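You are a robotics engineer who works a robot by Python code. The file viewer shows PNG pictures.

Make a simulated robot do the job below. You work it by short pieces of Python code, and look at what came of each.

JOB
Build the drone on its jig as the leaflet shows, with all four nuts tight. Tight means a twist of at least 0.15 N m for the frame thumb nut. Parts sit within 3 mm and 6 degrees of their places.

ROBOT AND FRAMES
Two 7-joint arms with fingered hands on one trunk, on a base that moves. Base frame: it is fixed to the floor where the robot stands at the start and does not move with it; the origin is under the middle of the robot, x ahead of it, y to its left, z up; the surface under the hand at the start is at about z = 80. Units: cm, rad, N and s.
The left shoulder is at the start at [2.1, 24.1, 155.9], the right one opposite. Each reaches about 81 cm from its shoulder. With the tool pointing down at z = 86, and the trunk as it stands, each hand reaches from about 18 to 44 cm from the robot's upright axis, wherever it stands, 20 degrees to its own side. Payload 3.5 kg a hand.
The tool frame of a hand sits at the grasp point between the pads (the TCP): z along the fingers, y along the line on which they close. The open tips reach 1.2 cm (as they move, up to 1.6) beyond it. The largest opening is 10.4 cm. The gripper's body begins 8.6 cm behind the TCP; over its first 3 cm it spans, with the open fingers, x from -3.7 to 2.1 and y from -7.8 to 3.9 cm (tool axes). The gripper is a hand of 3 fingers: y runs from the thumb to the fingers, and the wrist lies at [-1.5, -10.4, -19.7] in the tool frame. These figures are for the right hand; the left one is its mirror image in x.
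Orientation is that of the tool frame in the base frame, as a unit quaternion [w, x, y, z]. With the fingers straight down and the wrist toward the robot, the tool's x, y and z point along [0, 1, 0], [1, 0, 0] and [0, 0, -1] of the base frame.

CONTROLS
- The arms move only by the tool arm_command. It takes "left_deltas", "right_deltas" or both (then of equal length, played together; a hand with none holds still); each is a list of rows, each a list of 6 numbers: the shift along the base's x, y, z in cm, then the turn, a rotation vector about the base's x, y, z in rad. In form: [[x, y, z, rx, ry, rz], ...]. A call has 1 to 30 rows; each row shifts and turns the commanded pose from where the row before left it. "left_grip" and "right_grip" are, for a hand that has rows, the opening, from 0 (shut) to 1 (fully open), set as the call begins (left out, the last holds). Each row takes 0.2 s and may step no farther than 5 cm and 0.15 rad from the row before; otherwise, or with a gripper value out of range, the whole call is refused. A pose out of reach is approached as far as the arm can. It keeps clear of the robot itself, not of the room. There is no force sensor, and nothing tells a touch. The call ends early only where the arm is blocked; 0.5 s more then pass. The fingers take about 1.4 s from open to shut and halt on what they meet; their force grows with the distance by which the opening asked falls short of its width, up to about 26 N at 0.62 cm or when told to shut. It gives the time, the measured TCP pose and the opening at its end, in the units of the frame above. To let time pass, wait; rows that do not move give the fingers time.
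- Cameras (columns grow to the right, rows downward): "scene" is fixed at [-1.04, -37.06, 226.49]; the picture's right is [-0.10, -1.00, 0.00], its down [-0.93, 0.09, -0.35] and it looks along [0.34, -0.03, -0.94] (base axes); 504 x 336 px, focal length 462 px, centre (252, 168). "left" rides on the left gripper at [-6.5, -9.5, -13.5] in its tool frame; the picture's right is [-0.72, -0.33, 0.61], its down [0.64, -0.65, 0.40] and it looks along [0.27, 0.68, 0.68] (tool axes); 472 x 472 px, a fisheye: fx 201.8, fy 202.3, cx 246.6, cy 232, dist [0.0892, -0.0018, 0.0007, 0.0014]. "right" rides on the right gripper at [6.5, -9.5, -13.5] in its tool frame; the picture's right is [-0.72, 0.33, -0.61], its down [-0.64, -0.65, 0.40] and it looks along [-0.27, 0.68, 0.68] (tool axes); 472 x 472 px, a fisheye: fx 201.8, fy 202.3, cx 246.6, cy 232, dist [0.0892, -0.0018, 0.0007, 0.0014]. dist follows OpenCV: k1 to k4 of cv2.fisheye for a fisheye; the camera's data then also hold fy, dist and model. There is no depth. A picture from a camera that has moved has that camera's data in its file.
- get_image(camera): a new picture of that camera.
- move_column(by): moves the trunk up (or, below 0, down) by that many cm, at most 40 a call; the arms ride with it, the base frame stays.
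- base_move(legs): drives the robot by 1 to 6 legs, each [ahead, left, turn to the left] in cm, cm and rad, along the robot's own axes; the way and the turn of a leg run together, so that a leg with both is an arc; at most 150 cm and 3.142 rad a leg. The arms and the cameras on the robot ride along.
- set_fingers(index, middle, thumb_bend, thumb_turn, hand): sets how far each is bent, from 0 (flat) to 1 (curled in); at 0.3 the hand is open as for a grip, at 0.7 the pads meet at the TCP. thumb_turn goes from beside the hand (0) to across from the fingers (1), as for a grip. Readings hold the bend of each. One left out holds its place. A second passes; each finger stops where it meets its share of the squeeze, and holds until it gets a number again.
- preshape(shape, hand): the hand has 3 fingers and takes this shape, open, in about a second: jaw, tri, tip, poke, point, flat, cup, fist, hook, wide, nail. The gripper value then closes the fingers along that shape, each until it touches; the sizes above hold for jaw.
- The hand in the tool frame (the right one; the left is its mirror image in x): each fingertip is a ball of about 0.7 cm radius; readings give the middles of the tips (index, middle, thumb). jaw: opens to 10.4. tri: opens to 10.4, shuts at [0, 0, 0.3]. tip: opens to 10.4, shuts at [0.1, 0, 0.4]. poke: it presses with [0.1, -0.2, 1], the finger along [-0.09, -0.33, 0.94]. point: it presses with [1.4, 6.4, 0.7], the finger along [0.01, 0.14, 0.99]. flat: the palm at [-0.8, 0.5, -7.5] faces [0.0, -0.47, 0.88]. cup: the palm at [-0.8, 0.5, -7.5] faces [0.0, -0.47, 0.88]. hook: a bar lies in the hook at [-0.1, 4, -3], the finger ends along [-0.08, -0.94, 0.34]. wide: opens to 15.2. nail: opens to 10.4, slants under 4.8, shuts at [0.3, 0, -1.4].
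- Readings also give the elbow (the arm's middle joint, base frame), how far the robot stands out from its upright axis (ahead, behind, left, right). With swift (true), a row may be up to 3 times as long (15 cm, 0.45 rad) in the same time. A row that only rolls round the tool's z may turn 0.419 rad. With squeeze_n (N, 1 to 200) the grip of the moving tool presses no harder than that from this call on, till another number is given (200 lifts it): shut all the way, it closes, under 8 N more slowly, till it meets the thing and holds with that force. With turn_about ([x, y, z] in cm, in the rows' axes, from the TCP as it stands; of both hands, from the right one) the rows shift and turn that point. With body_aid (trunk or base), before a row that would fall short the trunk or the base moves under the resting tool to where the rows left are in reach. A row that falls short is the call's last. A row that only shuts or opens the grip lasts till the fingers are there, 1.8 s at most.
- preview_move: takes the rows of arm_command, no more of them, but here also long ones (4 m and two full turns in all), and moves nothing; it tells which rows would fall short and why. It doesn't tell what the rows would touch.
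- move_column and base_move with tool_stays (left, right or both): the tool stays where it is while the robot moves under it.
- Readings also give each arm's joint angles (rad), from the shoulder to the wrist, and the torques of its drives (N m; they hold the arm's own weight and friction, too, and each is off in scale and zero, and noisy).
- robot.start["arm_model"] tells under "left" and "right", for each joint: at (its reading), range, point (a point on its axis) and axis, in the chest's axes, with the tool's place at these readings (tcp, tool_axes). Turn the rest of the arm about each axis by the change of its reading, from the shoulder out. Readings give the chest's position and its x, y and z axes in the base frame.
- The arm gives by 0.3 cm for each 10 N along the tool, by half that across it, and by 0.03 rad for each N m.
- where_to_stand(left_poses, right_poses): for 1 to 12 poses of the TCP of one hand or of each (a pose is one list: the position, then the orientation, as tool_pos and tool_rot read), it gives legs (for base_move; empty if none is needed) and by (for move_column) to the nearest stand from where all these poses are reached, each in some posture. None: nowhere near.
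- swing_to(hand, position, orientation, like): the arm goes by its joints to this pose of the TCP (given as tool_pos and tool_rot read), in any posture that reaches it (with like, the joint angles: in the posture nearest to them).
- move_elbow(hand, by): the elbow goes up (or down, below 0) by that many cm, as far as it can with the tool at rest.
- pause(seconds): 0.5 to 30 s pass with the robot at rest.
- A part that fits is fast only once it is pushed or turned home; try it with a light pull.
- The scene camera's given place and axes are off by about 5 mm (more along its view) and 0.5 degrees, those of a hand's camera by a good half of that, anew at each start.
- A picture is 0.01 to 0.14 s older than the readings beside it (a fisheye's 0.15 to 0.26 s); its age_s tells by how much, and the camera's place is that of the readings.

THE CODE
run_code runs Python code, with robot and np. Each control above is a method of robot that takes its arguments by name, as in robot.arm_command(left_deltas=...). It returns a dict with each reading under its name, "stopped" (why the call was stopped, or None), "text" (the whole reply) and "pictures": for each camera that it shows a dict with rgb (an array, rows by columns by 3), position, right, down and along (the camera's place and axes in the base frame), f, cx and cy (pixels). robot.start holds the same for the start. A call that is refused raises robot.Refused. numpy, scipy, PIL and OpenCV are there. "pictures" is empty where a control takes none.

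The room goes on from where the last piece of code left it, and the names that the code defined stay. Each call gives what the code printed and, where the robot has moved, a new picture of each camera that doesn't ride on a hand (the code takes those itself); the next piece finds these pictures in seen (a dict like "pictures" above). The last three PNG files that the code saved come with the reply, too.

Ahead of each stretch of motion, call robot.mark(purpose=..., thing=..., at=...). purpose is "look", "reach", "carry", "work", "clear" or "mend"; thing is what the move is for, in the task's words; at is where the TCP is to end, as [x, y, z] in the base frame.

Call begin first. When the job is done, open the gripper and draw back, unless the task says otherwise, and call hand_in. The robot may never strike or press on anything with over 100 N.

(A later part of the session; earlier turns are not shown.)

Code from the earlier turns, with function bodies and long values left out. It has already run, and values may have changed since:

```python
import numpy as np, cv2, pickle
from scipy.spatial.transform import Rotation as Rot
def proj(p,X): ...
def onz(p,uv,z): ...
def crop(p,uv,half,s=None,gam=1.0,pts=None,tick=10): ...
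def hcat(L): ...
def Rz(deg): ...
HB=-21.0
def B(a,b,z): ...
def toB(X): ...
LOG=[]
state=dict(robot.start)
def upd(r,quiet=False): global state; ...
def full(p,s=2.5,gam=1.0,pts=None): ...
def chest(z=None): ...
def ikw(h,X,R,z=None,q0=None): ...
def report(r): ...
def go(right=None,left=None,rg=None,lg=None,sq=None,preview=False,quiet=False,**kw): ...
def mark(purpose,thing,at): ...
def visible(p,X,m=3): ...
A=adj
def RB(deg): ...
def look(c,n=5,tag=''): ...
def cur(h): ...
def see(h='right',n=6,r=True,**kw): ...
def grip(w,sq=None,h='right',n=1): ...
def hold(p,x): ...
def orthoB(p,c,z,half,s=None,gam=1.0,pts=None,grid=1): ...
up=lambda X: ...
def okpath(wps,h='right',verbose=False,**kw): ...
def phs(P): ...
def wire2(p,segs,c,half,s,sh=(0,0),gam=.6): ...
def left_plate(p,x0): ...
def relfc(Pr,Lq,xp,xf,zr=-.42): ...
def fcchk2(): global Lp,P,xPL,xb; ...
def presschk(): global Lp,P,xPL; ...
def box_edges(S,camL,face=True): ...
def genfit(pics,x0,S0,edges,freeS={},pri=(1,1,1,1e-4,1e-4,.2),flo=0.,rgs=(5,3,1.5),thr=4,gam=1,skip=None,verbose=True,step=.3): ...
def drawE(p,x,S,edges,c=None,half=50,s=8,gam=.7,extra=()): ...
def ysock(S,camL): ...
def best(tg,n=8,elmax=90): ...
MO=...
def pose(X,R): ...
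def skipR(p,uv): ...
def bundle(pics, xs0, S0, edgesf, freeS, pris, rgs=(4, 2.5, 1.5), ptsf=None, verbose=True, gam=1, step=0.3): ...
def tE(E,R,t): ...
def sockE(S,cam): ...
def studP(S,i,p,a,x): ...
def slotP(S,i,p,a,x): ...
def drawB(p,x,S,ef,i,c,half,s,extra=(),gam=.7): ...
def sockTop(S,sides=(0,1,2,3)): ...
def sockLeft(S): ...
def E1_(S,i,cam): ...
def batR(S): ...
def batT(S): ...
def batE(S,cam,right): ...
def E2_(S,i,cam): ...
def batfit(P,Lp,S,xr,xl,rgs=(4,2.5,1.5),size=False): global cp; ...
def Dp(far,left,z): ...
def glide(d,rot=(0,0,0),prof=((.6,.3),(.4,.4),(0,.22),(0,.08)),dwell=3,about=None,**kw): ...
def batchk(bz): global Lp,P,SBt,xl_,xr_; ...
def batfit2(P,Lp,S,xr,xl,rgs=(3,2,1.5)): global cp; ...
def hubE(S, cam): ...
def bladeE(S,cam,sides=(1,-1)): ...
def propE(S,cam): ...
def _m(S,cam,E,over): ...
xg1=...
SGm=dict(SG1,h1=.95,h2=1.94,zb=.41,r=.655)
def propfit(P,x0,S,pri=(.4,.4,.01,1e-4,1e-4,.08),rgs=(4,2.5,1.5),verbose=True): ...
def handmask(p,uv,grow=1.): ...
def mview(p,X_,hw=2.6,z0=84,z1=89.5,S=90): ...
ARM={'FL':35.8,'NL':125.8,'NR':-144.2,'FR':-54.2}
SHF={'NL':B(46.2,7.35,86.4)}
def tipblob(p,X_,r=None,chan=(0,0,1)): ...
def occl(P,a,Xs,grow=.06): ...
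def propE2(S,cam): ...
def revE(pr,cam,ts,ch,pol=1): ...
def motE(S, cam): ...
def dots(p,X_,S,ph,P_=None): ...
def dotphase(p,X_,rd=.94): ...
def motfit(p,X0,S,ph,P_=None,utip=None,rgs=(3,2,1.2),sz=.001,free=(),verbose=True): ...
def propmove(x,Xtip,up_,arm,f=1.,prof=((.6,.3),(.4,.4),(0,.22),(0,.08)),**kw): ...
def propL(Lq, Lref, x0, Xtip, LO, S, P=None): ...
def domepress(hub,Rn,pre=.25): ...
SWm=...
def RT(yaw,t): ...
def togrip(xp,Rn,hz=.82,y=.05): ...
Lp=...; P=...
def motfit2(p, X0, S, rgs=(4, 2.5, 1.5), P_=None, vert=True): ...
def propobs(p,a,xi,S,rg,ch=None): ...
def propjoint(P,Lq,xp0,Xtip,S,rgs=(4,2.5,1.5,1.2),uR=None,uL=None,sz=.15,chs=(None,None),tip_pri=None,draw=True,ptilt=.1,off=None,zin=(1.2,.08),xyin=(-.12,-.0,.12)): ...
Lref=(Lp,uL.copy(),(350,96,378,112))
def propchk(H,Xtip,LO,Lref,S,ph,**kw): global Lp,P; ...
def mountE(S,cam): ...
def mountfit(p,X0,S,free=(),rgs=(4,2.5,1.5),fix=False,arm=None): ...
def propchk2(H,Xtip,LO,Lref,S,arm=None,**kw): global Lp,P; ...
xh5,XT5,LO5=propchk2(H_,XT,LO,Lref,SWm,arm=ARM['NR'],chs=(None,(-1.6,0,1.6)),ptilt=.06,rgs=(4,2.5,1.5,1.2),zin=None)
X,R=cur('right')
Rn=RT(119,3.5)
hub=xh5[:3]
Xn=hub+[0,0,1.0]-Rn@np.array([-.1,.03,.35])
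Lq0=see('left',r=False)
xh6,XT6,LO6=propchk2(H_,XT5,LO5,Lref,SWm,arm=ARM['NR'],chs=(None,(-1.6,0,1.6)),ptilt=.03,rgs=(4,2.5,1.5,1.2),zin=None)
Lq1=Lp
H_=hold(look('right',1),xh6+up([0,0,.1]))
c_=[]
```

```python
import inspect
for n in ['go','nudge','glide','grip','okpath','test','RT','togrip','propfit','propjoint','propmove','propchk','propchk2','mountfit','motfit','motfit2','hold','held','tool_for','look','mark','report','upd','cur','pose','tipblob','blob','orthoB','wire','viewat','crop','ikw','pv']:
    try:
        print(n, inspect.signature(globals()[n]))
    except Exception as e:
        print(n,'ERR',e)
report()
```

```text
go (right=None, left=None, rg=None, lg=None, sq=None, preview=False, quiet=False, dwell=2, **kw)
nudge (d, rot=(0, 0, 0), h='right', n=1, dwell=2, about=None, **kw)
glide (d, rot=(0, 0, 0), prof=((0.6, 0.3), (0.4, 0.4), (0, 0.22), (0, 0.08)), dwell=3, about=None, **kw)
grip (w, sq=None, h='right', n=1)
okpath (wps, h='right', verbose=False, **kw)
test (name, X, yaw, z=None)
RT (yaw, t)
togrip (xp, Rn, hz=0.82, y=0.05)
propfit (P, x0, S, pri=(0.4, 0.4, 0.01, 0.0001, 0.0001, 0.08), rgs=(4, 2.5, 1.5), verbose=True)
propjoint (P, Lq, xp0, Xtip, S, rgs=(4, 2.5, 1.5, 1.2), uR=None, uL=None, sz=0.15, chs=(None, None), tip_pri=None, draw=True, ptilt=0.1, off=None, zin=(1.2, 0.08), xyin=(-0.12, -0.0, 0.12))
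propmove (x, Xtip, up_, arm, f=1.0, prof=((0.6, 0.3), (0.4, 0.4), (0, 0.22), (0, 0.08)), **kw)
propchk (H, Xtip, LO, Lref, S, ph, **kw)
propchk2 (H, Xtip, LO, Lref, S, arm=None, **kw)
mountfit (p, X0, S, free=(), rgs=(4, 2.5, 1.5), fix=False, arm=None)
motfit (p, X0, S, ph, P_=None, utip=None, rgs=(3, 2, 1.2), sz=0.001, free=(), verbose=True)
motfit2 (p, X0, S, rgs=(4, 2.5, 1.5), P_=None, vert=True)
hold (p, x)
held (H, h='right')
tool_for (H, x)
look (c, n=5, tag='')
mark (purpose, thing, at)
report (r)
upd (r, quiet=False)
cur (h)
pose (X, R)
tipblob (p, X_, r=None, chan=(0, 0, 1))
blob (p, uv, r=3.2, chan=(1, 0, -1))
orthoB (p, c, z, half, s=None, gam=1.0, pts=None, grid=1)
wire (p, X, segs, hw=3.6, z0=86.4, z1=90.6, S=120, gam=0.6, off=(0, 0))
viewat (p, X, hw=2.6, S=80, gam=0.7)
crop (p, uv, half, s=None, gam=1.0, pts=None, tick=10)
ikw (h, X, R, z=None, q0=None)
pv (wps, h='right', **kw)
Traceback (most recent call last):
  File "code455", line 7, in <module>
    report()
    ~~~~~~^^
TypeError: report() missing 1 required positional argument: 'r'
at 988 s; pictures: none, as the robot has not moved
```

```python
Ps=look('scene');P=look('right');Lp=look('left')
from PIL import Image
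def up(p,s):
    im=Image.fromarray(np.clip(p['rgb'],0,255).astype(np.uint8));return im.resize((im.width*s,im.height*s),Image.BICUBIC)
up(Ps,3).save('s.png');up(P,2).save('r.png');up(Lp,2).save('l.png')
print({k:v for k,v in state.items()})
```

```text
{'stopped': None, 'text': 'time_s: 0.0\nleft_tool_pos: [27.98, -4.23, 109.22]\nleft_tool_rot: [0.0, 0.708, 0.707, 0.0]\nleft_width: 10.36\nleft_shape: jaw\nleft_bend: [0.3, 0.3, 0.3, 0.97]\nleft_fingertips: [[-0.65, 5.77, 0.36], [1.15, 5.91, 0.44], [0.01, -5.88, 0.25]]\nleft_joint angles: [0.15, 0.061, -1.192, 1.778, -0.436, -1.531, 1.169]\nleft_joint torques: [3.88, -4.82, 1.02, 4.98, -0.47, 0.25, 0.11]\nleft_elbow: [7.87, 23.38, 126.1]\nright_tool_pos: [33.94, -45.15, 111.53]\nright_tool_rot: [0.0, 0.707, 0.707, -0.001]\nright_width: 10.37\nright_shape: jaw\nright_bend: [0.3, 0.3, 0.3, 0.97]\nright_fingertips: [[0.6, 5.78, 0.25], [-1.06, 5.9, 0.34], [0.02, -5.92, 0.25]]\nright_joint angles: [-0.457, 0.897, 0.14, 1.838, 0.766, -0.749, 0.178]\nright_joint torques: [3.57, 9.76, 7.13, 2.23, -0.03, 0.67, 0.03]\nright_elbow: [-3.59, -47.72, 138.39]\ntrunk travel left (down, up): [-65.4, 10.1]\nrobot x, y, heading: [0.24, -0.01, -0.003]\nstands out: [41.6, 24.0, 30.5, 54.8]\nchest position: [0.02, 0.04, 156.08]\nchest axes: [[1.0, 0.0, -0.0022], [0.0, 1.0, 0.0], [0.0022, 0.0, 1.0]]', 'time_s': 987.6, 'left_tool_pos': [56.73, -3.5, 87.19], 'left_tool_rot': [0.215, 0.967, 0.116, 0.066], 'left_width': 2.54, 'left_shape': 'jaw', 'left_bend': [0.6, 0.6, 0.6, 1.0], 'left_fingertips': [[-0.55, 1.95, 0.43], [1.05, 2.06, 0.41], [-0.03, -2.07, 0.23]], 'left_joint angles': [1.365, 0.466, -2.265, 1.068, 0.421, 0.714, 0.749], 'left_joint torques': [12.45, 0.35, 3.97, -1.22, 0.45, 0.58, 0.11], 'left_elbow': [34.21, 20.38, 120.79], 'right_tool_pos':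 [35.4, -27.71, 88.02], 'right_tool_rot': [-0.004, -0.071, 0.997, 0.032], 'right_width': 0.37, 'right_shape': 'tri', 'right_bend': [0.7, 0.7, 0.68, 1.0], 'right_fingertips': [[0.84, 0.66, 0.39], [-0.99, 0.78, 0.31], [0.04, -0.99, 0.27]], 'right_joint angles': [0.276, 0.878, -0.871, 2.161, 1.155, -0.986, -0.737], 'right_joint torques': [7.61, 4.98, 5.99, 3.33, 0.6, 0.87, 0.05], 'right_elbow': [24.75, -62.87, 109.79], 'trunk travel left (down, up)': [-39.6, 35.8], 'robot x, y, heading': [8.36, -19.46, 0.132], 'stands out': [54.1, 24.0, 43.2, 53.2], 'chest position': [10.58, -18.77, 130.03], 'chest axes': [[0.9894, 0.1303, -0.0644], [-0.1305, 0.9914, 0.0001], [0.0638, 0.0083, 0.9979]], 'pictures': {'scene': {'position': array([ -1.04, -37.06, 226.49]), 'right': array([-0.097, -0.995,  0.   ]), 'down': array([-0.934,  0.091, -0.345]), 'along': array([ 0.344, -0.034, -0.939]), 'f': 461.6, 'cx': 252.0, 'cy': 168.0, 'age_s': 0.113, 'rgb': array([[[197, 184, 159],
        [196, 182, 158],
        [196, 181, 157],
        ...,
        [ 41,  30,  15],
        [ 44,  32,  17],
        [ 42,  31,  15]],

       [[195, 182, 160],
        [203, 190, 169],
        [200, 185, 164],
        ...,
        [ 43,  33,  18],
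        [ 44,  33,  18],
        [ 45,  33,  18]],

       [[106,  95,  78],
        [ 88,  77,  60],
        [128, 115,  97],
        ...,
        [ 40,  29,  14],
        [ 42,  30,  15],
        [ 44,  32,  18]],

       ...,

       [[107, 104,  96],
        [111, 110, 102],
        [118, 118, 111],
        ...,
        [118,  96,  64],
        [117,  96,  64],
        [118,  97,  64]],

       [[120, 118, 111],
        [125, 124, 117],
        [123, 123, 117],
        ...,
        [119,  97,  65],
        [117,  96,  64],
        [117,  96,  63]],

       [[136, 133, 127],
        [131, 131, 124],
        [124, 124, 119],
        ...,
        [118,  97,  63],
        [118,  96,  63],
        [118,  96,  64]]], shape=(336, 504, 3), dtype=uint8)}, 'right': {'position': array([ 24.52, -38.74, 124.96]), 'right': array([ 0.326, -0.719,  0.614]), 'down': array([-0.652, -0.641, -0.405]), 'along': array([ 0.685, -0.269, -0.677]), 'f': 201.8, 'cx': 246.6, 'cy': 232.0, 'fy': 202.3, 'dist': array([ 0.089, -0.002,  0.001,  0.001]), 'model': 'fisheye', 'age_s': 0.241, 'rgb': array([[[1, 1, 1],
        [1, 0, 0],
        [2, 2, 1],
        ...,
        [1, 1, 0],
        [0, 0, 0],
        [1, 1, 0]],

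       [[0, 0, 0],
        [0, 0, 0],
        [0, 1, 0],
        ...,
        [1, 1, 0],
        [0, 0, 0],
        [0, 0, 0]],

       [[1, 0, 0],
        [0, 0, 0],
        [1, 0, 0],
        ...,
        [0, 0, 0],
        [0, 0, 0],
        [0, 0, 0]],

       ...,

       [[1, 1, 1],
        [0, 0, 0],
        [0, 0, 0],
        ...,
        [1, 0, 0],
        [0, 0, 0],
        [0, 0, 0]],

       [[0, 0, 1],
        [0, 0, 0],
        [1, 1, 0],
        ...,
        [1, 0, 0],
        [0, 0, 0],
        [0, 0, 0]],

       [[0, 0, 0],
        [0, 0, 0],
        [0, 0, 0],
        ...,
        [0, 0, 0],
        [0, 0, 0],
        [0, 0, 0]]], shape=(472, 472, 3), dtype=uint8)}, 'left': {'position': array([ 18.51, -10.65, 122.74]), 'right': array([-0.325, -0.719, -0.614]), 'down': array([-0.653,  0.64 , -0.403]), 'along': array([ 0.683,  0.27 , -0.678]), 'f': 201.8, 'cx': 246.6, 'cy': 232.0, 'fy': 202.3, 'dist': array([ 0.089, -0.002,  0.001,  0.001]), 'model': 'fisheye', 'age_s': 0.187, 'rgb': array([[[0, 0, 0],
        [0, 0, 0],
        [1, 0, 1],
        ...,
        [0, 0, 0],
        [1, 0, 0],
        [0, 0, 0]],

       [[1, 0, 2],
        [1, 0, 0],
        [1, 0, 0],
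        ...,
        [0, 0, 0],
        [0, 0, 0],
        [0, 0, 0]],

       [[1, 0, 1],
        [2, 1, 1],
        [1, 1, 0],
        ...,
        [0, 1, 0],
        [0, 0, 0],
        [0, 0, 0]],

       ...,

       [[0, 0, 0],
        [0, 0, 0],
        [0, 1, 0],
        ...,
        [1, 1, 0],
        [1, 1, 1],
        [1, 1, 1]],

       [[1, 0, 1],
        [1, 1, 1],
        [1, 1, 1],
        ...,
        [1, 1, 0],
        [0, 0, 0],
        [0, 0, 0]],

       [[1, 0, 1],
        [1, 1, 1],
        [2, 2, 1],
        ...,
        [0, 0, 0],
        [1, 0, 0],
        [2, 1, 0]]], shape=(472, 472, 3), dtype=uint8)}}, 'arm_model': {'left': {'at': [0.15027, 0.06178, -1.19119, 1.77936, -0.4372, -1.53013, 1.1692], 'range': [[-1.15192, 2.96706], [-0.40143, 2.56563], [-2.56563, 2.56563], [0.03491, 2.51327], [-2.86234, 2.86234], [-2.00713, 2.00713], [-3.00197, 3.00197]], 'point': [[2.0, 17.35, 0.0], [2.0, 24.05, 0.0], [3.35, 24.61, -8.93], [7.58, 23.25, -29.77], [11.22, 14.68, -30.73], [17.58, -2.73, -26.89], [20.89, -2.73, -31.27]], 'axis': [[0.0, -1.0, 0.0], [0.9887, 0.0, 0.1496], [-0.1494, -0.0618, 0.9869], [-0.9149, -0.3698, -0.1616], [-0.3359, 0.9197, -0.2031], [-0.7342, -0.3907, -0.5553], [-0.6032, 0.0, 0.7976]], 'slides': [False, False, False, False, False, False, False], 'tcp': [28.05, -4.24, -46.59], 'tool_axes': [[0.0002, 1.0, 0.0002], [1.0, -0.0002, 0.0018], [0.0018, 0.0002, -1.0]]}, 'right': {'at': [-0.45763, 0.89623, 0.1398, 1.83713, 0.7655, -0.7484, 0.17837], 'range': [[-1.15192, 2.96706], [-0.40143, 2.56563], [-2.56563, 2.56563], [0.03491, 2.51327], [-2.86234, 2.86234], [-2.00713, 2.00713], [-3.00197, 3.00197]], 'point': [[2.0, -17.35, 0.0], [2.0, -24.05, 0.0], [-0.5, -31.12, -5.07], [-3.63, -47.86, -17.87], [5.01, -49.01, -21.29], [23.48, -46.7, -24.71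], [26.8, -46.7, -29.1]], 'axis': [[0.0, -1.0, 0.0], [-0.8971, 0.0, 0.4419], [-0.276, -0.781, -0.5602], [0.2168, -0.6184, 0.7554], [0.976, 0.1216, -0.1805], [0.1426, -0.9839, 0.1082], [0.6034, -0.0002, -0.7975]], 'slides': [False, False, False, False, False, False, False], 'tcp': [33.96, -45.2, -44.42], 'tool_axes': [[-0.0011, 1.0, -0.0011], [1.0, 0.0011, 0.0019], [0.0019, -0.0011, -1.0]]}}, 'stopped in leg 1': "the robot was blocked (the scanner: something stands in the base's way); the commanded pose is now the measured one", 'left hand out of reach, approached as far as the arm can': 'row 1', "left joints allow a turn about the tool's z of": [0.873, -4.363], "right joints allow a turn about the tool's z of": [1.571, -3.491], 'right hand out of reach, approached as far as the arm can': 'row 8 (row 8: joint 2, 7 at its end (1 is at the shoulder); short by 1.8 cm and 0.087 rad)'}
at 988 s; pictures: s.png, r.png, l.png
```

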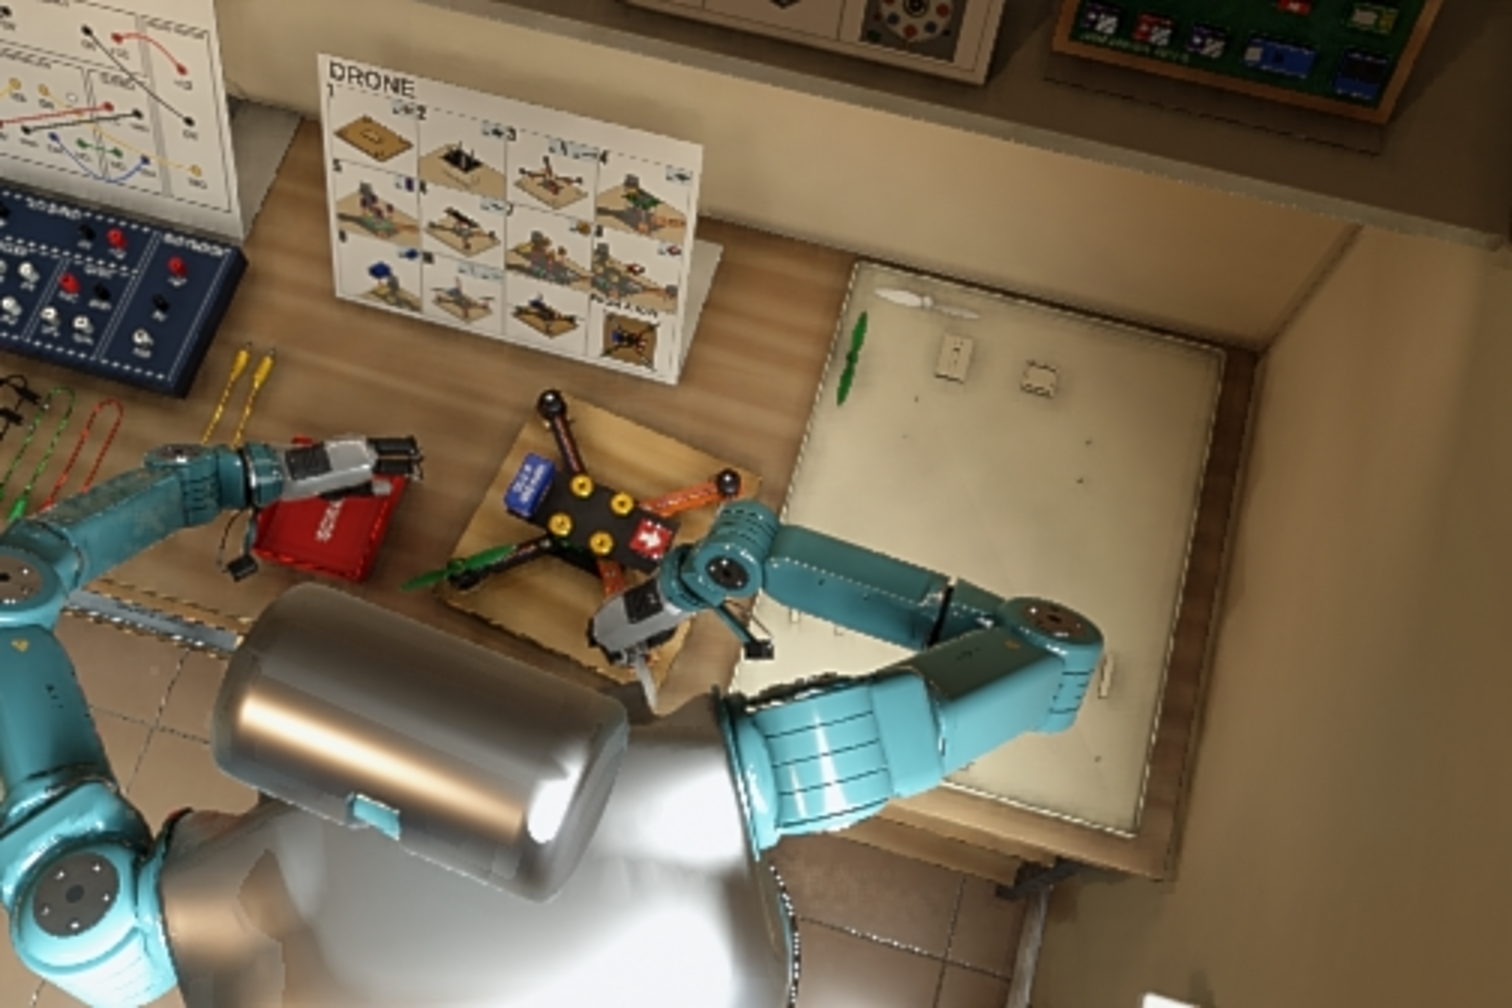

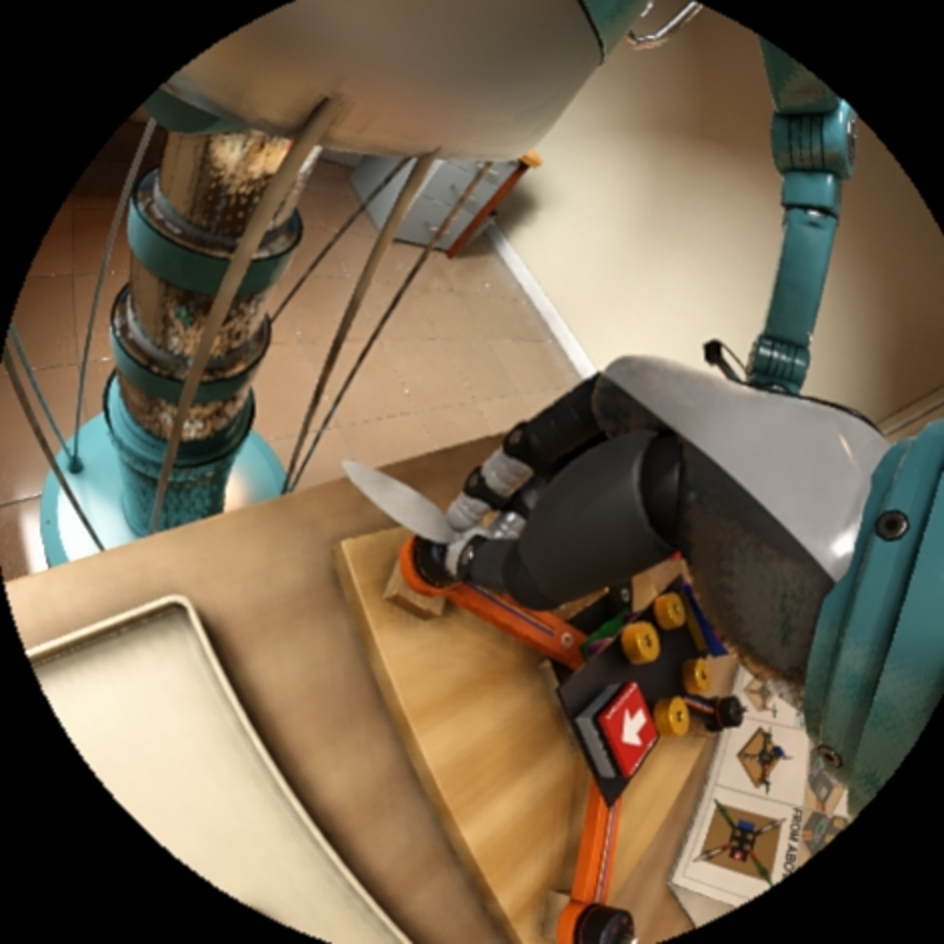

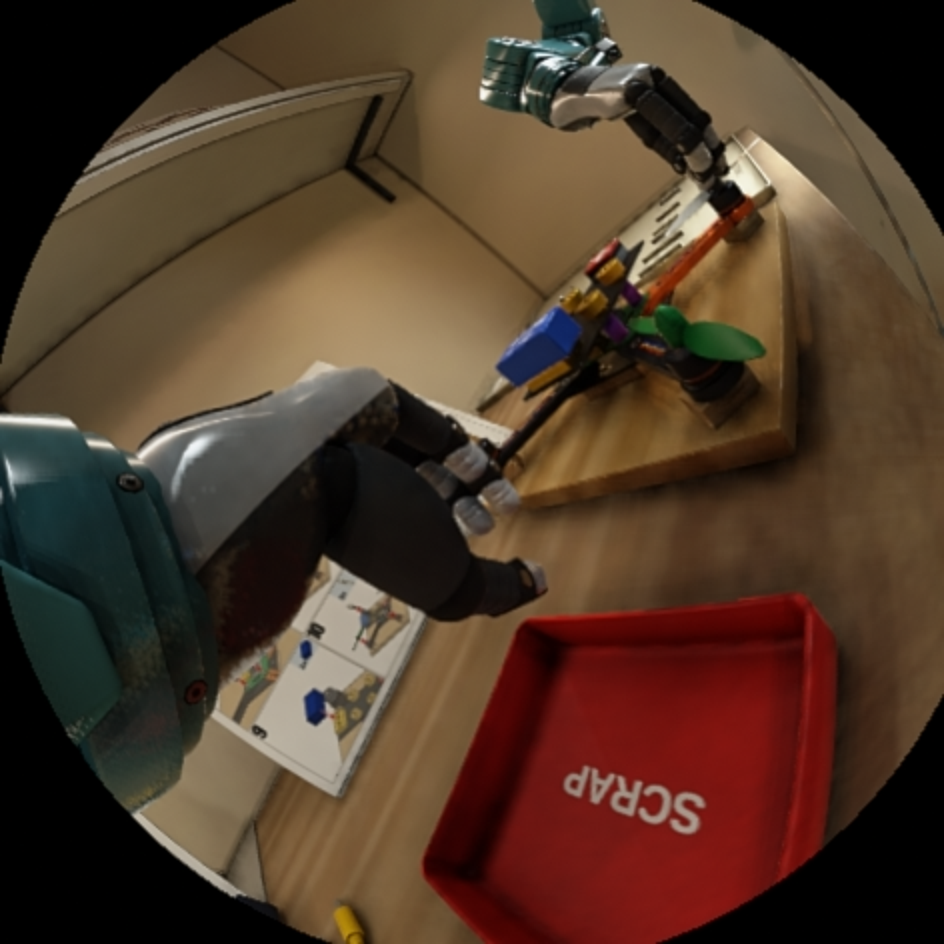

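```python
def rayd(p,uv):
    a=A(p);X=onz(a,np.array(uv,float),a['position'][2]-10) 
    return a['position'],(X-a['position'])/np.linalg.norm(X-a['position'])
# shelf front edge: scene line, candidates by height
for z in (115,120,125,130,135):
    X1=onz(A(Ps),np.array([240/3,25/3]),z);X2=onz(A(Ps),np.array([1490/3,243/3]),z)
    print(z,toB(X1).round(1),toB(X2).round(1),'left px',proj(A(Lp),X2).round(0)*2,proj(A(Lp),(X1+X2)/2).round(0)*2)
def testR(name,X,R,z=None):
    best=None
    for q0 in (state['right_joint angles'],[0,.8,0,1.6,1.2,-.8,-1],[.3,.3,-.5,1.8,-1,-1,2],[.8,.3,-.6,1,1,-1,-1.5],[.5,.5,.5,1.2,-1,-1,1.5]):
        q,e,el=ikw('right',X,R,z,q0)
        if best is None or e<best[1]-.05:best=(q,e,el)
    c,C=chest(z);sh=c+C@np.array([2,-24.05,0]);wr=X+R@np.array([-1.5,-10.4,-19.7])
    print(name,z,'err %.1f'%best[1],'d %.1f'%np.linalg.norm(wr-sh),best[0].round(1),toB(best[2]).round(0))
for z in (130,122,118,115):
    testR('g1',B(83.84,-26.08,81.6),RT(90,10),z)
    testR('g1 hi',B(83.84,-26.08,86),RT(90,10),z)
    testR('w1',B(92.7,-32.85,81.6),RT(0,11),z)
    testR('FL',B(67.5,4.2,88),RT(126,3.5),z)
    testR('FR',B(64.1,-16.7,88),RT(36,3.5),z)
```

```text
115 [ 86.4  37.8 115. ] [ 93.2 -81.5 115. ] left px [470. 188.] [332. 274.]
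120 [ 83.1  34.5 120. ] [ 89.5 -79.4 120. ] left px [460. 168.] [316. 238.]
125 [ 79.7  31.2 125. ] [ 85.9 -77.3 125. ] left px [448. 146.] [302. 202.]
130 [ 76.4  27.9 130. ] [ 82.3 -75.2 130. ] left px [436. 124.] [286. 166.]
135 [ 73.1  24.6 135. ] [ 78.6 -73.1 135. ] left px [422. 100.] [270. 128.]
g1 130 err 6.9 d 63.7 [ 0.8  0.6 -0.1  0.5  1.4 -1.2 -1.8] [ 54. -39. 112.]
g1 hi 130 err 4.2 d 61.7 [ 0.9  0.6 -0.3  0.4  1.5 -1.3 -1.8] [ 56. -39. 115.]
w1 130 err 0.0 d 57.9 [ 0.8  0.5 -0.1  0.5  0.2 -0.4  0.3] [ 54. -36. 111.]
FL 130 err 0.9 d 59.0 [ 1.2  0.  -0.8  0.3  1.5 -1.3 -1.7] [ 53. -19. 118.]
FR 130 err 0.0 d 35.6 [ 0.1  0.7 -0.4  2.   0.3 -1.1  0.5] [ 41. -48. 106.]
g1 122 err 2.3 d 60.2 [ 1.   0.6 -0.3  0.3  1.4 -1.4 -1.8] [ 57. -38. 109.]
g1 hi 122 err 0.5 d 58.7 [ 1.1  0.6 -0.5  0.3  1.6 -1.4 -1.7] [ 58. -38. 112.]
w1 122 err 0.0 d 54.0 [ 0.6  0.6 -0.2  1.   0.3 -0.7  0.5] [ 52. -41. 102.]
FL 122 err 0.0 d 56.4 [ 1.2  0.2 -0.9  0.7  1.5 -1.4 -1.4] [ 56. -24. 110.]
FR 122 err 0.0 d 31.1 [ 0.2  0.8 -0.4  2.2  0.4 -1.3  0.6] [ 45. -50. 101.]
g1 118 err 0.7 d 58.9 [ 1.2  0.6 -1.2  0.1 -0.9  1.4  1.3] [ 59. -35. 109.]
g1 hi 118 err 0.0 d 57.6 [ 1.1  0.7 -0.6  0.5  1.7 -1.4 -1.6] [ 58. -40. 108.]
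w1 118 err 0.0 d 52.4 [ 0.6  0.7 -0.3  1.1  0.3 -0.9  0.5] [ 52. -43. 100.]
FL 118 err 0.0 d 55.5 [ 1.2  0.2 -0.9  0.8  1.5 -1.5 -1.3] [ 57. -25. 107.]
FR 118 err 0.0 d 29.4 [ 0.3  0.9 -0.4  2.3  0.5 -1.4  0.7] [ 47. -50.  99.]
g1 115 err 0.0 d 58.0 [ 1.1  0.7 -0.6  0.4  1.7 -1.4 -1.6] [ 58. -39. 105.]
g1 hi 115 err 0.0 d 56.9 [ 1.1  0.8 -0.6  0.6  1.7 -1.4 -1.5] [ 58. -42. 106.]
w1 115 err 0.0 d 51.4 [ 0.7  0.8 -0.3  1.2  0.4 -0.9  0.5] [ 53. -44.  98.]
FL 115 err 0.0 d 55.0 [ 1.2  0.2 -0.9  0.9  1.6 -1.5 -1.3] [ 57. -25. 105.]
FR 115 err 0.0 d 28.5 [ 0.4  0.9 -0.4  2.3  0.6 -1.4  0.7] [ 49. -50.  98.]
at 988 s; pictures: none, as the robot has not moved
```

```python
XL,RL=cur('left');aL=A(Lp)
def camfor(X,R):
    Dm=R@RL.T;b=dict(aL);b['position']=X+Dm@(aL['position']-XL)
    for k in('right','down','along'):b[k]=Dm@aL[k]
    return b
print(toB(aL['position']))
from PIL import ImageDraw
I=up(Lp,2);d=ImageDraw.Draw(I)
for j,(cb,dy) in enumerate([((50,22,99),15),((50,22,99),25),((48,22,99),20),((47,20,99),15)]):
    Rn=Rz(dy)@RL;Xn=B(*cb)-Rz(dy)@(aL['position']-XL);b=camfor(Xn,Rn)
    q,e,el=ikw('left',Xn,Rn,130);q2,e2,el2=ikw('left',Xn,Rn,115)
    print(cb,dy,'TCP',toB(Xn).round(1),'err',round(e,1),round(e2,1),toB(el).round(0),toB(el2).round(0),q.round(1))
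    for n,Xm in(('FL',B(67.5,4.2,87.2)),('FR',B(64.1,-16.7,87.2))):
        u=proj(b,Xm)*2;d.ellipse([u[0]-4,u[1]-4,u[0]+4,u[1]+4],outline=(255,0,255));d.text((u[0]+5,u[1]),n+str(j),fill=(0,255,255))
I.save('l.png')
print(MO,SHF)
```

```text
[39.943 24.93  94.561]
(50, 22, 99) 15 TCP [65.8 18.1 91.6] err 0.0 0.0 [ 29.  27. 120.] [ 27.  31. 118.] [ 1.4  0.3 -2.1  0.8  0.4  0.6  1.1]
(50, 22, 99) 25 TCP [66.2 20.9 91.6] err 0.0 0.0 [ 28.  28. 121.] [ 26.  32. 118.] [ 1.4  0.3 -2.1  0.9  0.5  0.4  1. ]
(48, 22, 99) 20 TCP [64.  19.5 91.6] err 0.0 0.0 [ 27.  30. 121.] [ 25.  32. 118.] [ 1.4  0.4 -2.1  1.   0.4  0.4  1. ]
(47, 20, 99) 15 TCP [62.8 16.1 91.6] err 0.0 0.0 [ 27.  30. 122.] [ 25.  32. 119.] [ 1.4  0.4 -2.1  1.1  0.4  0.4  0.9]
{'FL': array([ 64.582, -20.194,  87.6  ]), 'NL': array([46.182, -9.525, 87.6  ]), 'NR': array([ 35.512, -27.925,  87.6  ]), 'FR': array([ 53.912, -38.594,  87.6  ])} {'NL': array([45.765, -9.695, 86.4  ]), 'NR': array([ 35.43, -28.  ,  86.4 ])}
at 988 s; pictures: l.png
```

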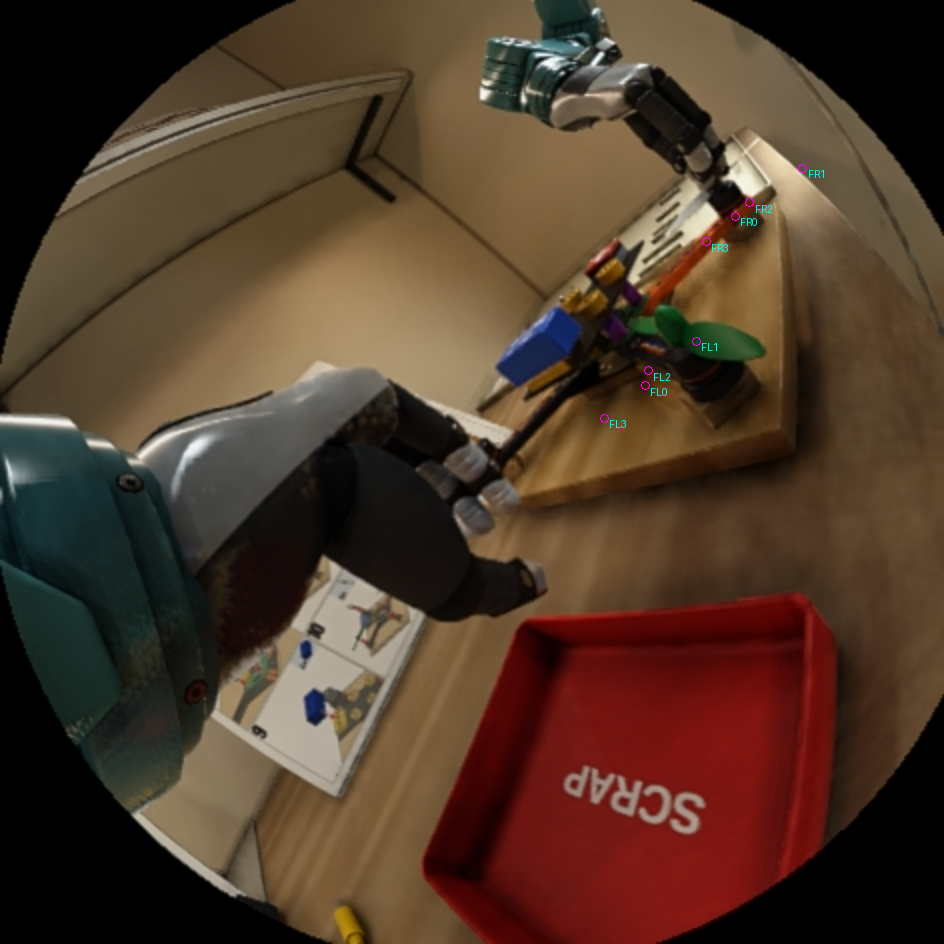

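```python
X,R=cur('right')
RLn=Rz(15)@RL;XLn=B(49,23,99)-Rz(15)@(aL['position']-XL)
wR=[(X+[0,0,3.5],R),(B(52,-19,98),RT(110,4)),(B(83.84,-26.4,101.5),RT(90,6))]
print(okpath(wR,verbose=True),okpath([(XLn,RLn)],h='left',verbose=True))
testR('g1',B(83.84,-26.08,81.6),RT(90,6),115)
testR('g1',B(83.84,-26.4,101.5),RT(90,6),130)
```

```text
15 ['every row is in reach']
5 ['every row is in reach']
True True
g1 115 err 0.0 d 57.6 [ 1.1  0.7 -0.7  0.5  1.7 -1.4 -1.5] [ 58. -40. 105.]
g1 130 err 0.0 d 56.6 [ 1.1  0.8 -0.7  0.7  1.7 -1.5 -1.4] [ 58. -42. 121.]
at 988 s; pictures: scene
```

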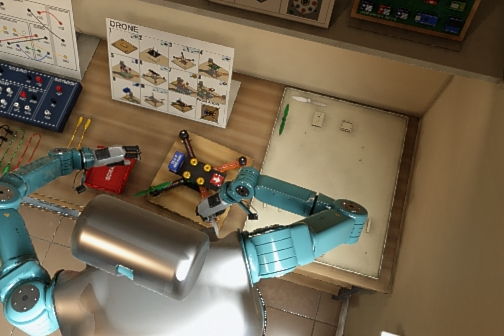

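```python
mark('clear','white prop on the near right motor',X+[0,0,3.5])
grip(1.7)
mark('reach','green prop',wR[-1][0])
go(right=wR,left=[(XLn,RLn)],dwell=2)
P=look('right');Lp=look('left');Ps=look('scene')
up(Ps,3).save('s.png');up(P,2).save('r.png');up(Lp,2).save('l.png')
```

```text
width 1.58 [[0.92, 1.63, 0.4], [-0.91, 1.49, 0.27], [-0.08, -1.71, 0.32]] [0.63, 0.64, 0.65, 1.0] t 988.9
right B [ 83.991 -26.404 101.4  ] rot/down [ 4.7 -4.6 90.1] w 1.6 elbow [ 57.8 -41.6 120.5] q [1.11, 0.778, -0.595, 0.654, 1.63, -1.478, -1.419]
t 992.4 chest [ 16.6 -13.8 130.2] [8.36, -19.46, 0.132]
left B [64.644 19.03  91.66 ] rot/down [ -4.9 -26.  -40. ] w 2.54 elbow [ 28.9  27.5 121.1] q [1.384, 0.297, -2.182, 0.799, 0.422, 0.6, 1.018]
t 992.4 chest [ 16.6 -13.8 130.2] [8.36, -19.46, 0.132]
at 992 s; pictures: scene, s.png, r.png, l.png
```

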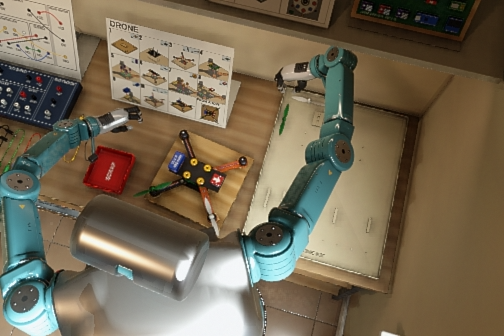

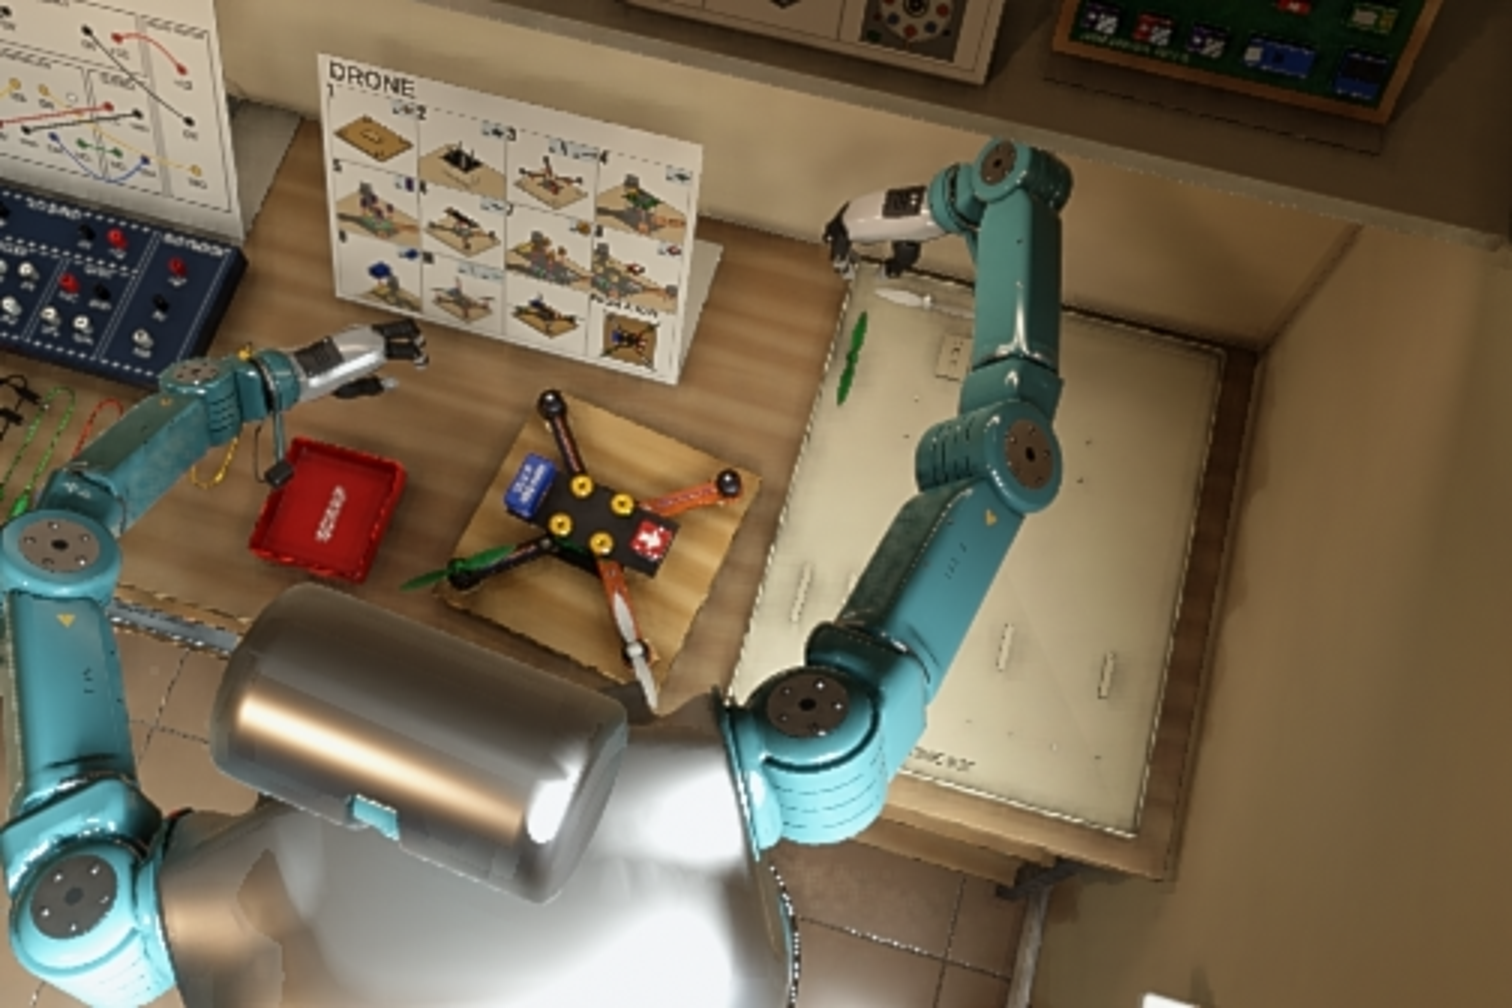

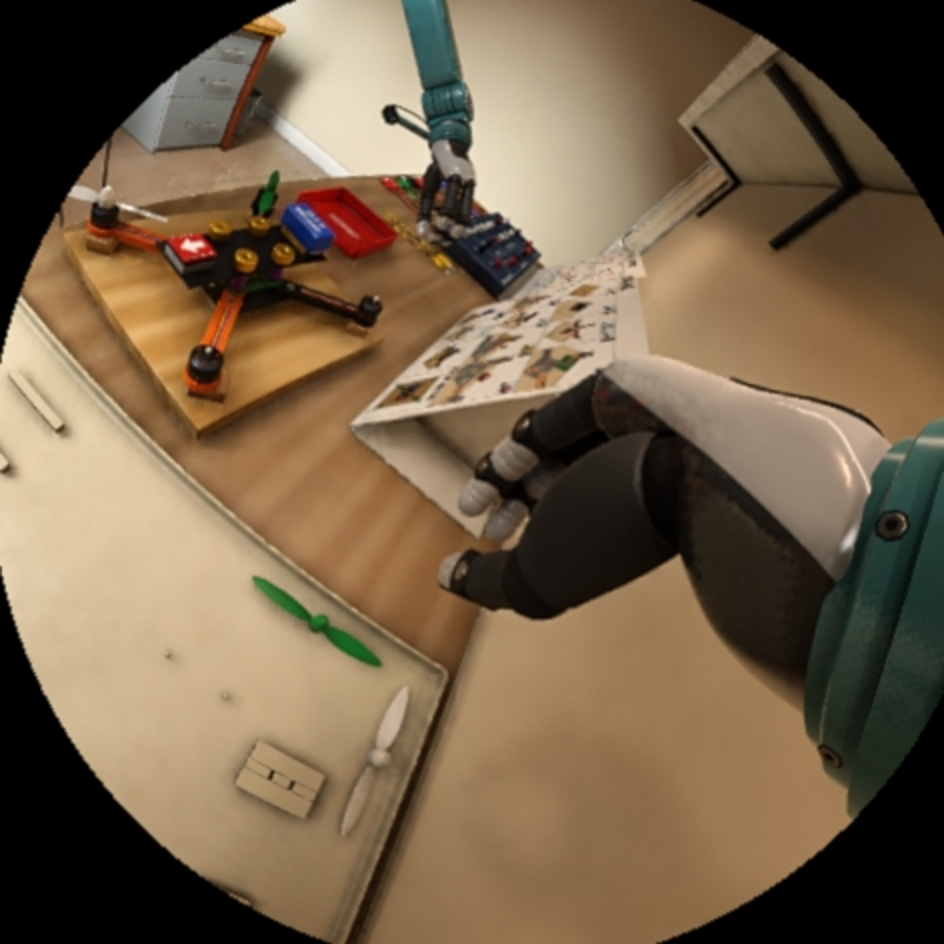

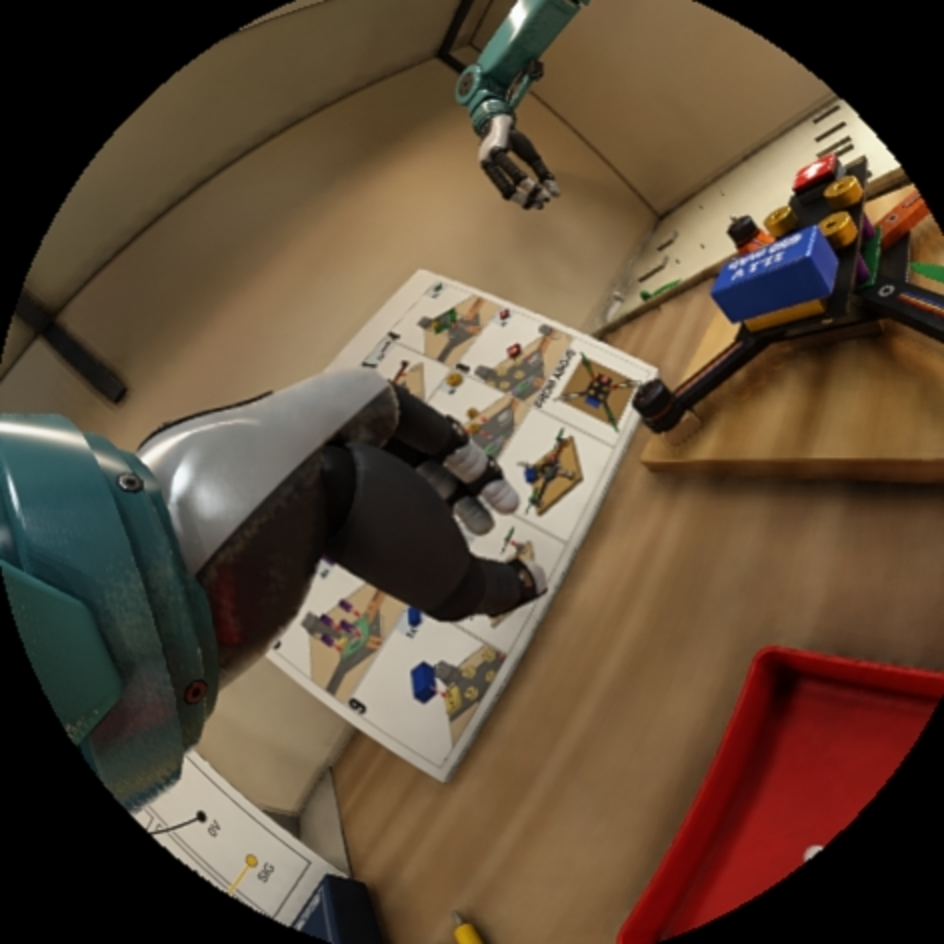

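```python
P0g=P
print(toB(xg1[:3]),np.degrees(xg1[5]))
xg=propfit(P,xg1,SGm);print(toB(xg[:3]),np.degrees(xg[5]))
mark('reach','green prop',cur('right')[0]-[0,0,15])
r=upd(robot.move_column(by=-15,tool_stays='left'));report(r);print([l for l in r['text'].split('\n') if 'short' in l or 'stop' in l or 'chest' in l or 'trunk' in l])
P=look('right');Lp=look('left')
up(P,2).save('r.png')
```

```text
[ 83.843 -26.076  80.476] -0.11202651196330336
592 prop [ 83.8   -26.188  80.475] tilt [ 0. -0.] yaw -0.1 in tool [ 0.12 -1.98 20.83]
[ 83.8   -26.188  80.475] -0.05102564478581252
['trunk travel left (down, up): [-24.6, 50.8]', 'chest position: [14.61, -18.16, 115.32]', 'chest axes: [[0.9762, 0.1285, -0.1744], [-0.1305, 0.9914, 0.0], [0.1729, 0.0228, 0.9847]]']
at 995 s; pictures: scene, r.png
```

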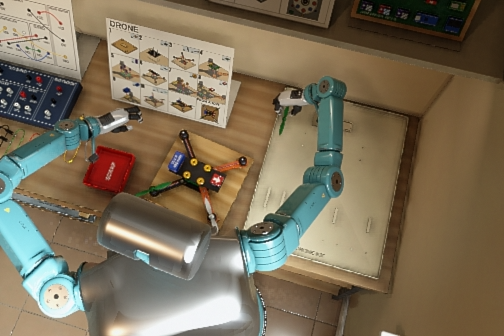

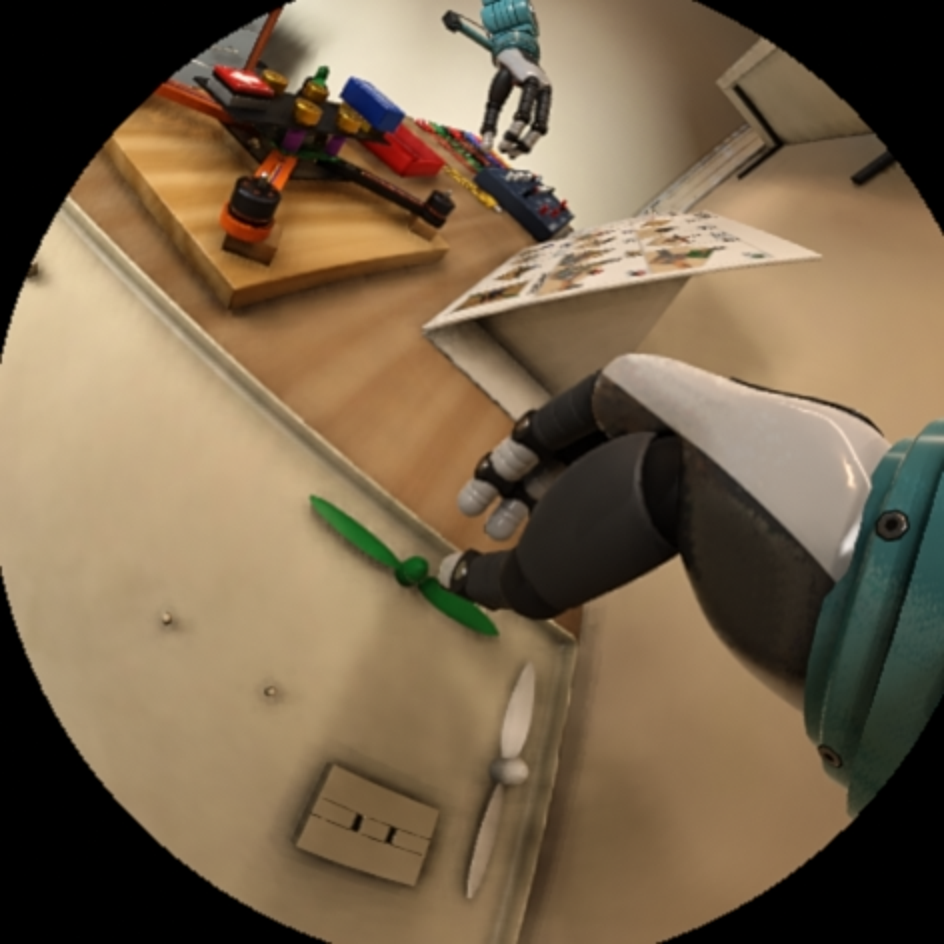

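```python
for h in('right','left'):
    X_,R_=cur(h);print(h,toB(X_),np.degrees(toB(Rot.from_matrix(R_@RB(0).T).as_rotvec())))
print(toB(chest()[0]))
xg=propfit(P,xg,SGm)
xg2=propfit(P,xg,SGm,pri=(.4,.4,.3,1e-4,1e-4,.08))
xw=np.r_[B(92.7,-32.85,80.46),0,0,np.radians(90)]
xw=propfit(P,xw,SWm)
xw2=propfit(P,xw,SWm,pri=(.4,.4,.3,1e-4,1e-4,.08))
hcat([orthoB(P,(84,-25.5),80.46,4),orthoB(P,(84,-25.5),81.55,4)]).save('a.png')
print(SGm,SWm)
```

```text
right [ 83.799 -26.435  86.44 ] [ 4.626 -4.723 89.44 ]
left [64.69  19.134 91.68 ] [ -4.589 -26.048 -39.908]
[ 20.148 -11.718 115.32 ]
595 prop [ 83.709 -26.218  80.472] tilt [ 0. -0.] yaw -0.1 in tool [ 0.15 -0.49  5.98]
595 prop [ 83.809 -26.05   80.192] tilt [ 0. -0.] yaw -0.2 in tool [ 0.05 -0.35  6.28]
595 prop [ 92.838 -32.973  80.459] tilt [-0.  0.] yaw 89.2 in tool [-9.03 -7.14  5.31]
595 prop [ 92.915 -32.96   80.37 ] tilt [-0.  0.] yaw 89.2 in tool [-9.1  -7.14  5.4 ]
{'r': 0.655, 'h1': 0.95, 'h2': 1.94, 'e': 2.0, 'f': 0.7, 'ch': (-0.8, 0.4, -0.3), 'ts': (0, 18, 36, 54, 72, 90, 108, 126, 144, 162, 180, 198, 216, 234, 252, 270, 288, 306, 324, 342), 'sg': 1, 'p0': np.float64(0.322454144649854), 'p1': np.float64(-0.048697238262907845), 'zb': 0.41, 'Rt': np.float64(6.350977080845334), 'w0': np.float64(0.5668157058977277), 'w1': np.float64(0.6896625851402364), 'w2': np.float64(0.750258432412113), 'w3': np.float64(0.6853596321508707), 'w4': np.float64(0.5562003716294177), 'w5': np.float64(0.3913429017592274)} {'r': 0.655, 'h1': 0.95, 'h2': 1.94, 'e': 2.0, 'f': 0.7, 'ch': (0.1, 0.2, 0.7), 'ts': (0, 18, 36, 54, 72, 90, 108, 126, 144, 162, 180, 198, 216, 234, 252, 270, 288, 306, 324, 342), 'sg': -1, 'p0': np.float64(0.322454144649854), 'p1': np.float64(-0.048697238262907845), 'zb': 0.41, 'Rt': np.float64(6.350977080845334), 'w0':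 np.float64(0.5668157058977277), 'w1': np.float64(0.6896625851402364), 'w2': np.float64(0.750258432412113), 'w3': np.float64(0.6853596321508707), 'w4': np.float64(0.5562003716294177), 'w5': np.float64(0.3913429017592274)}
at 995 s; pictures: a.png
```

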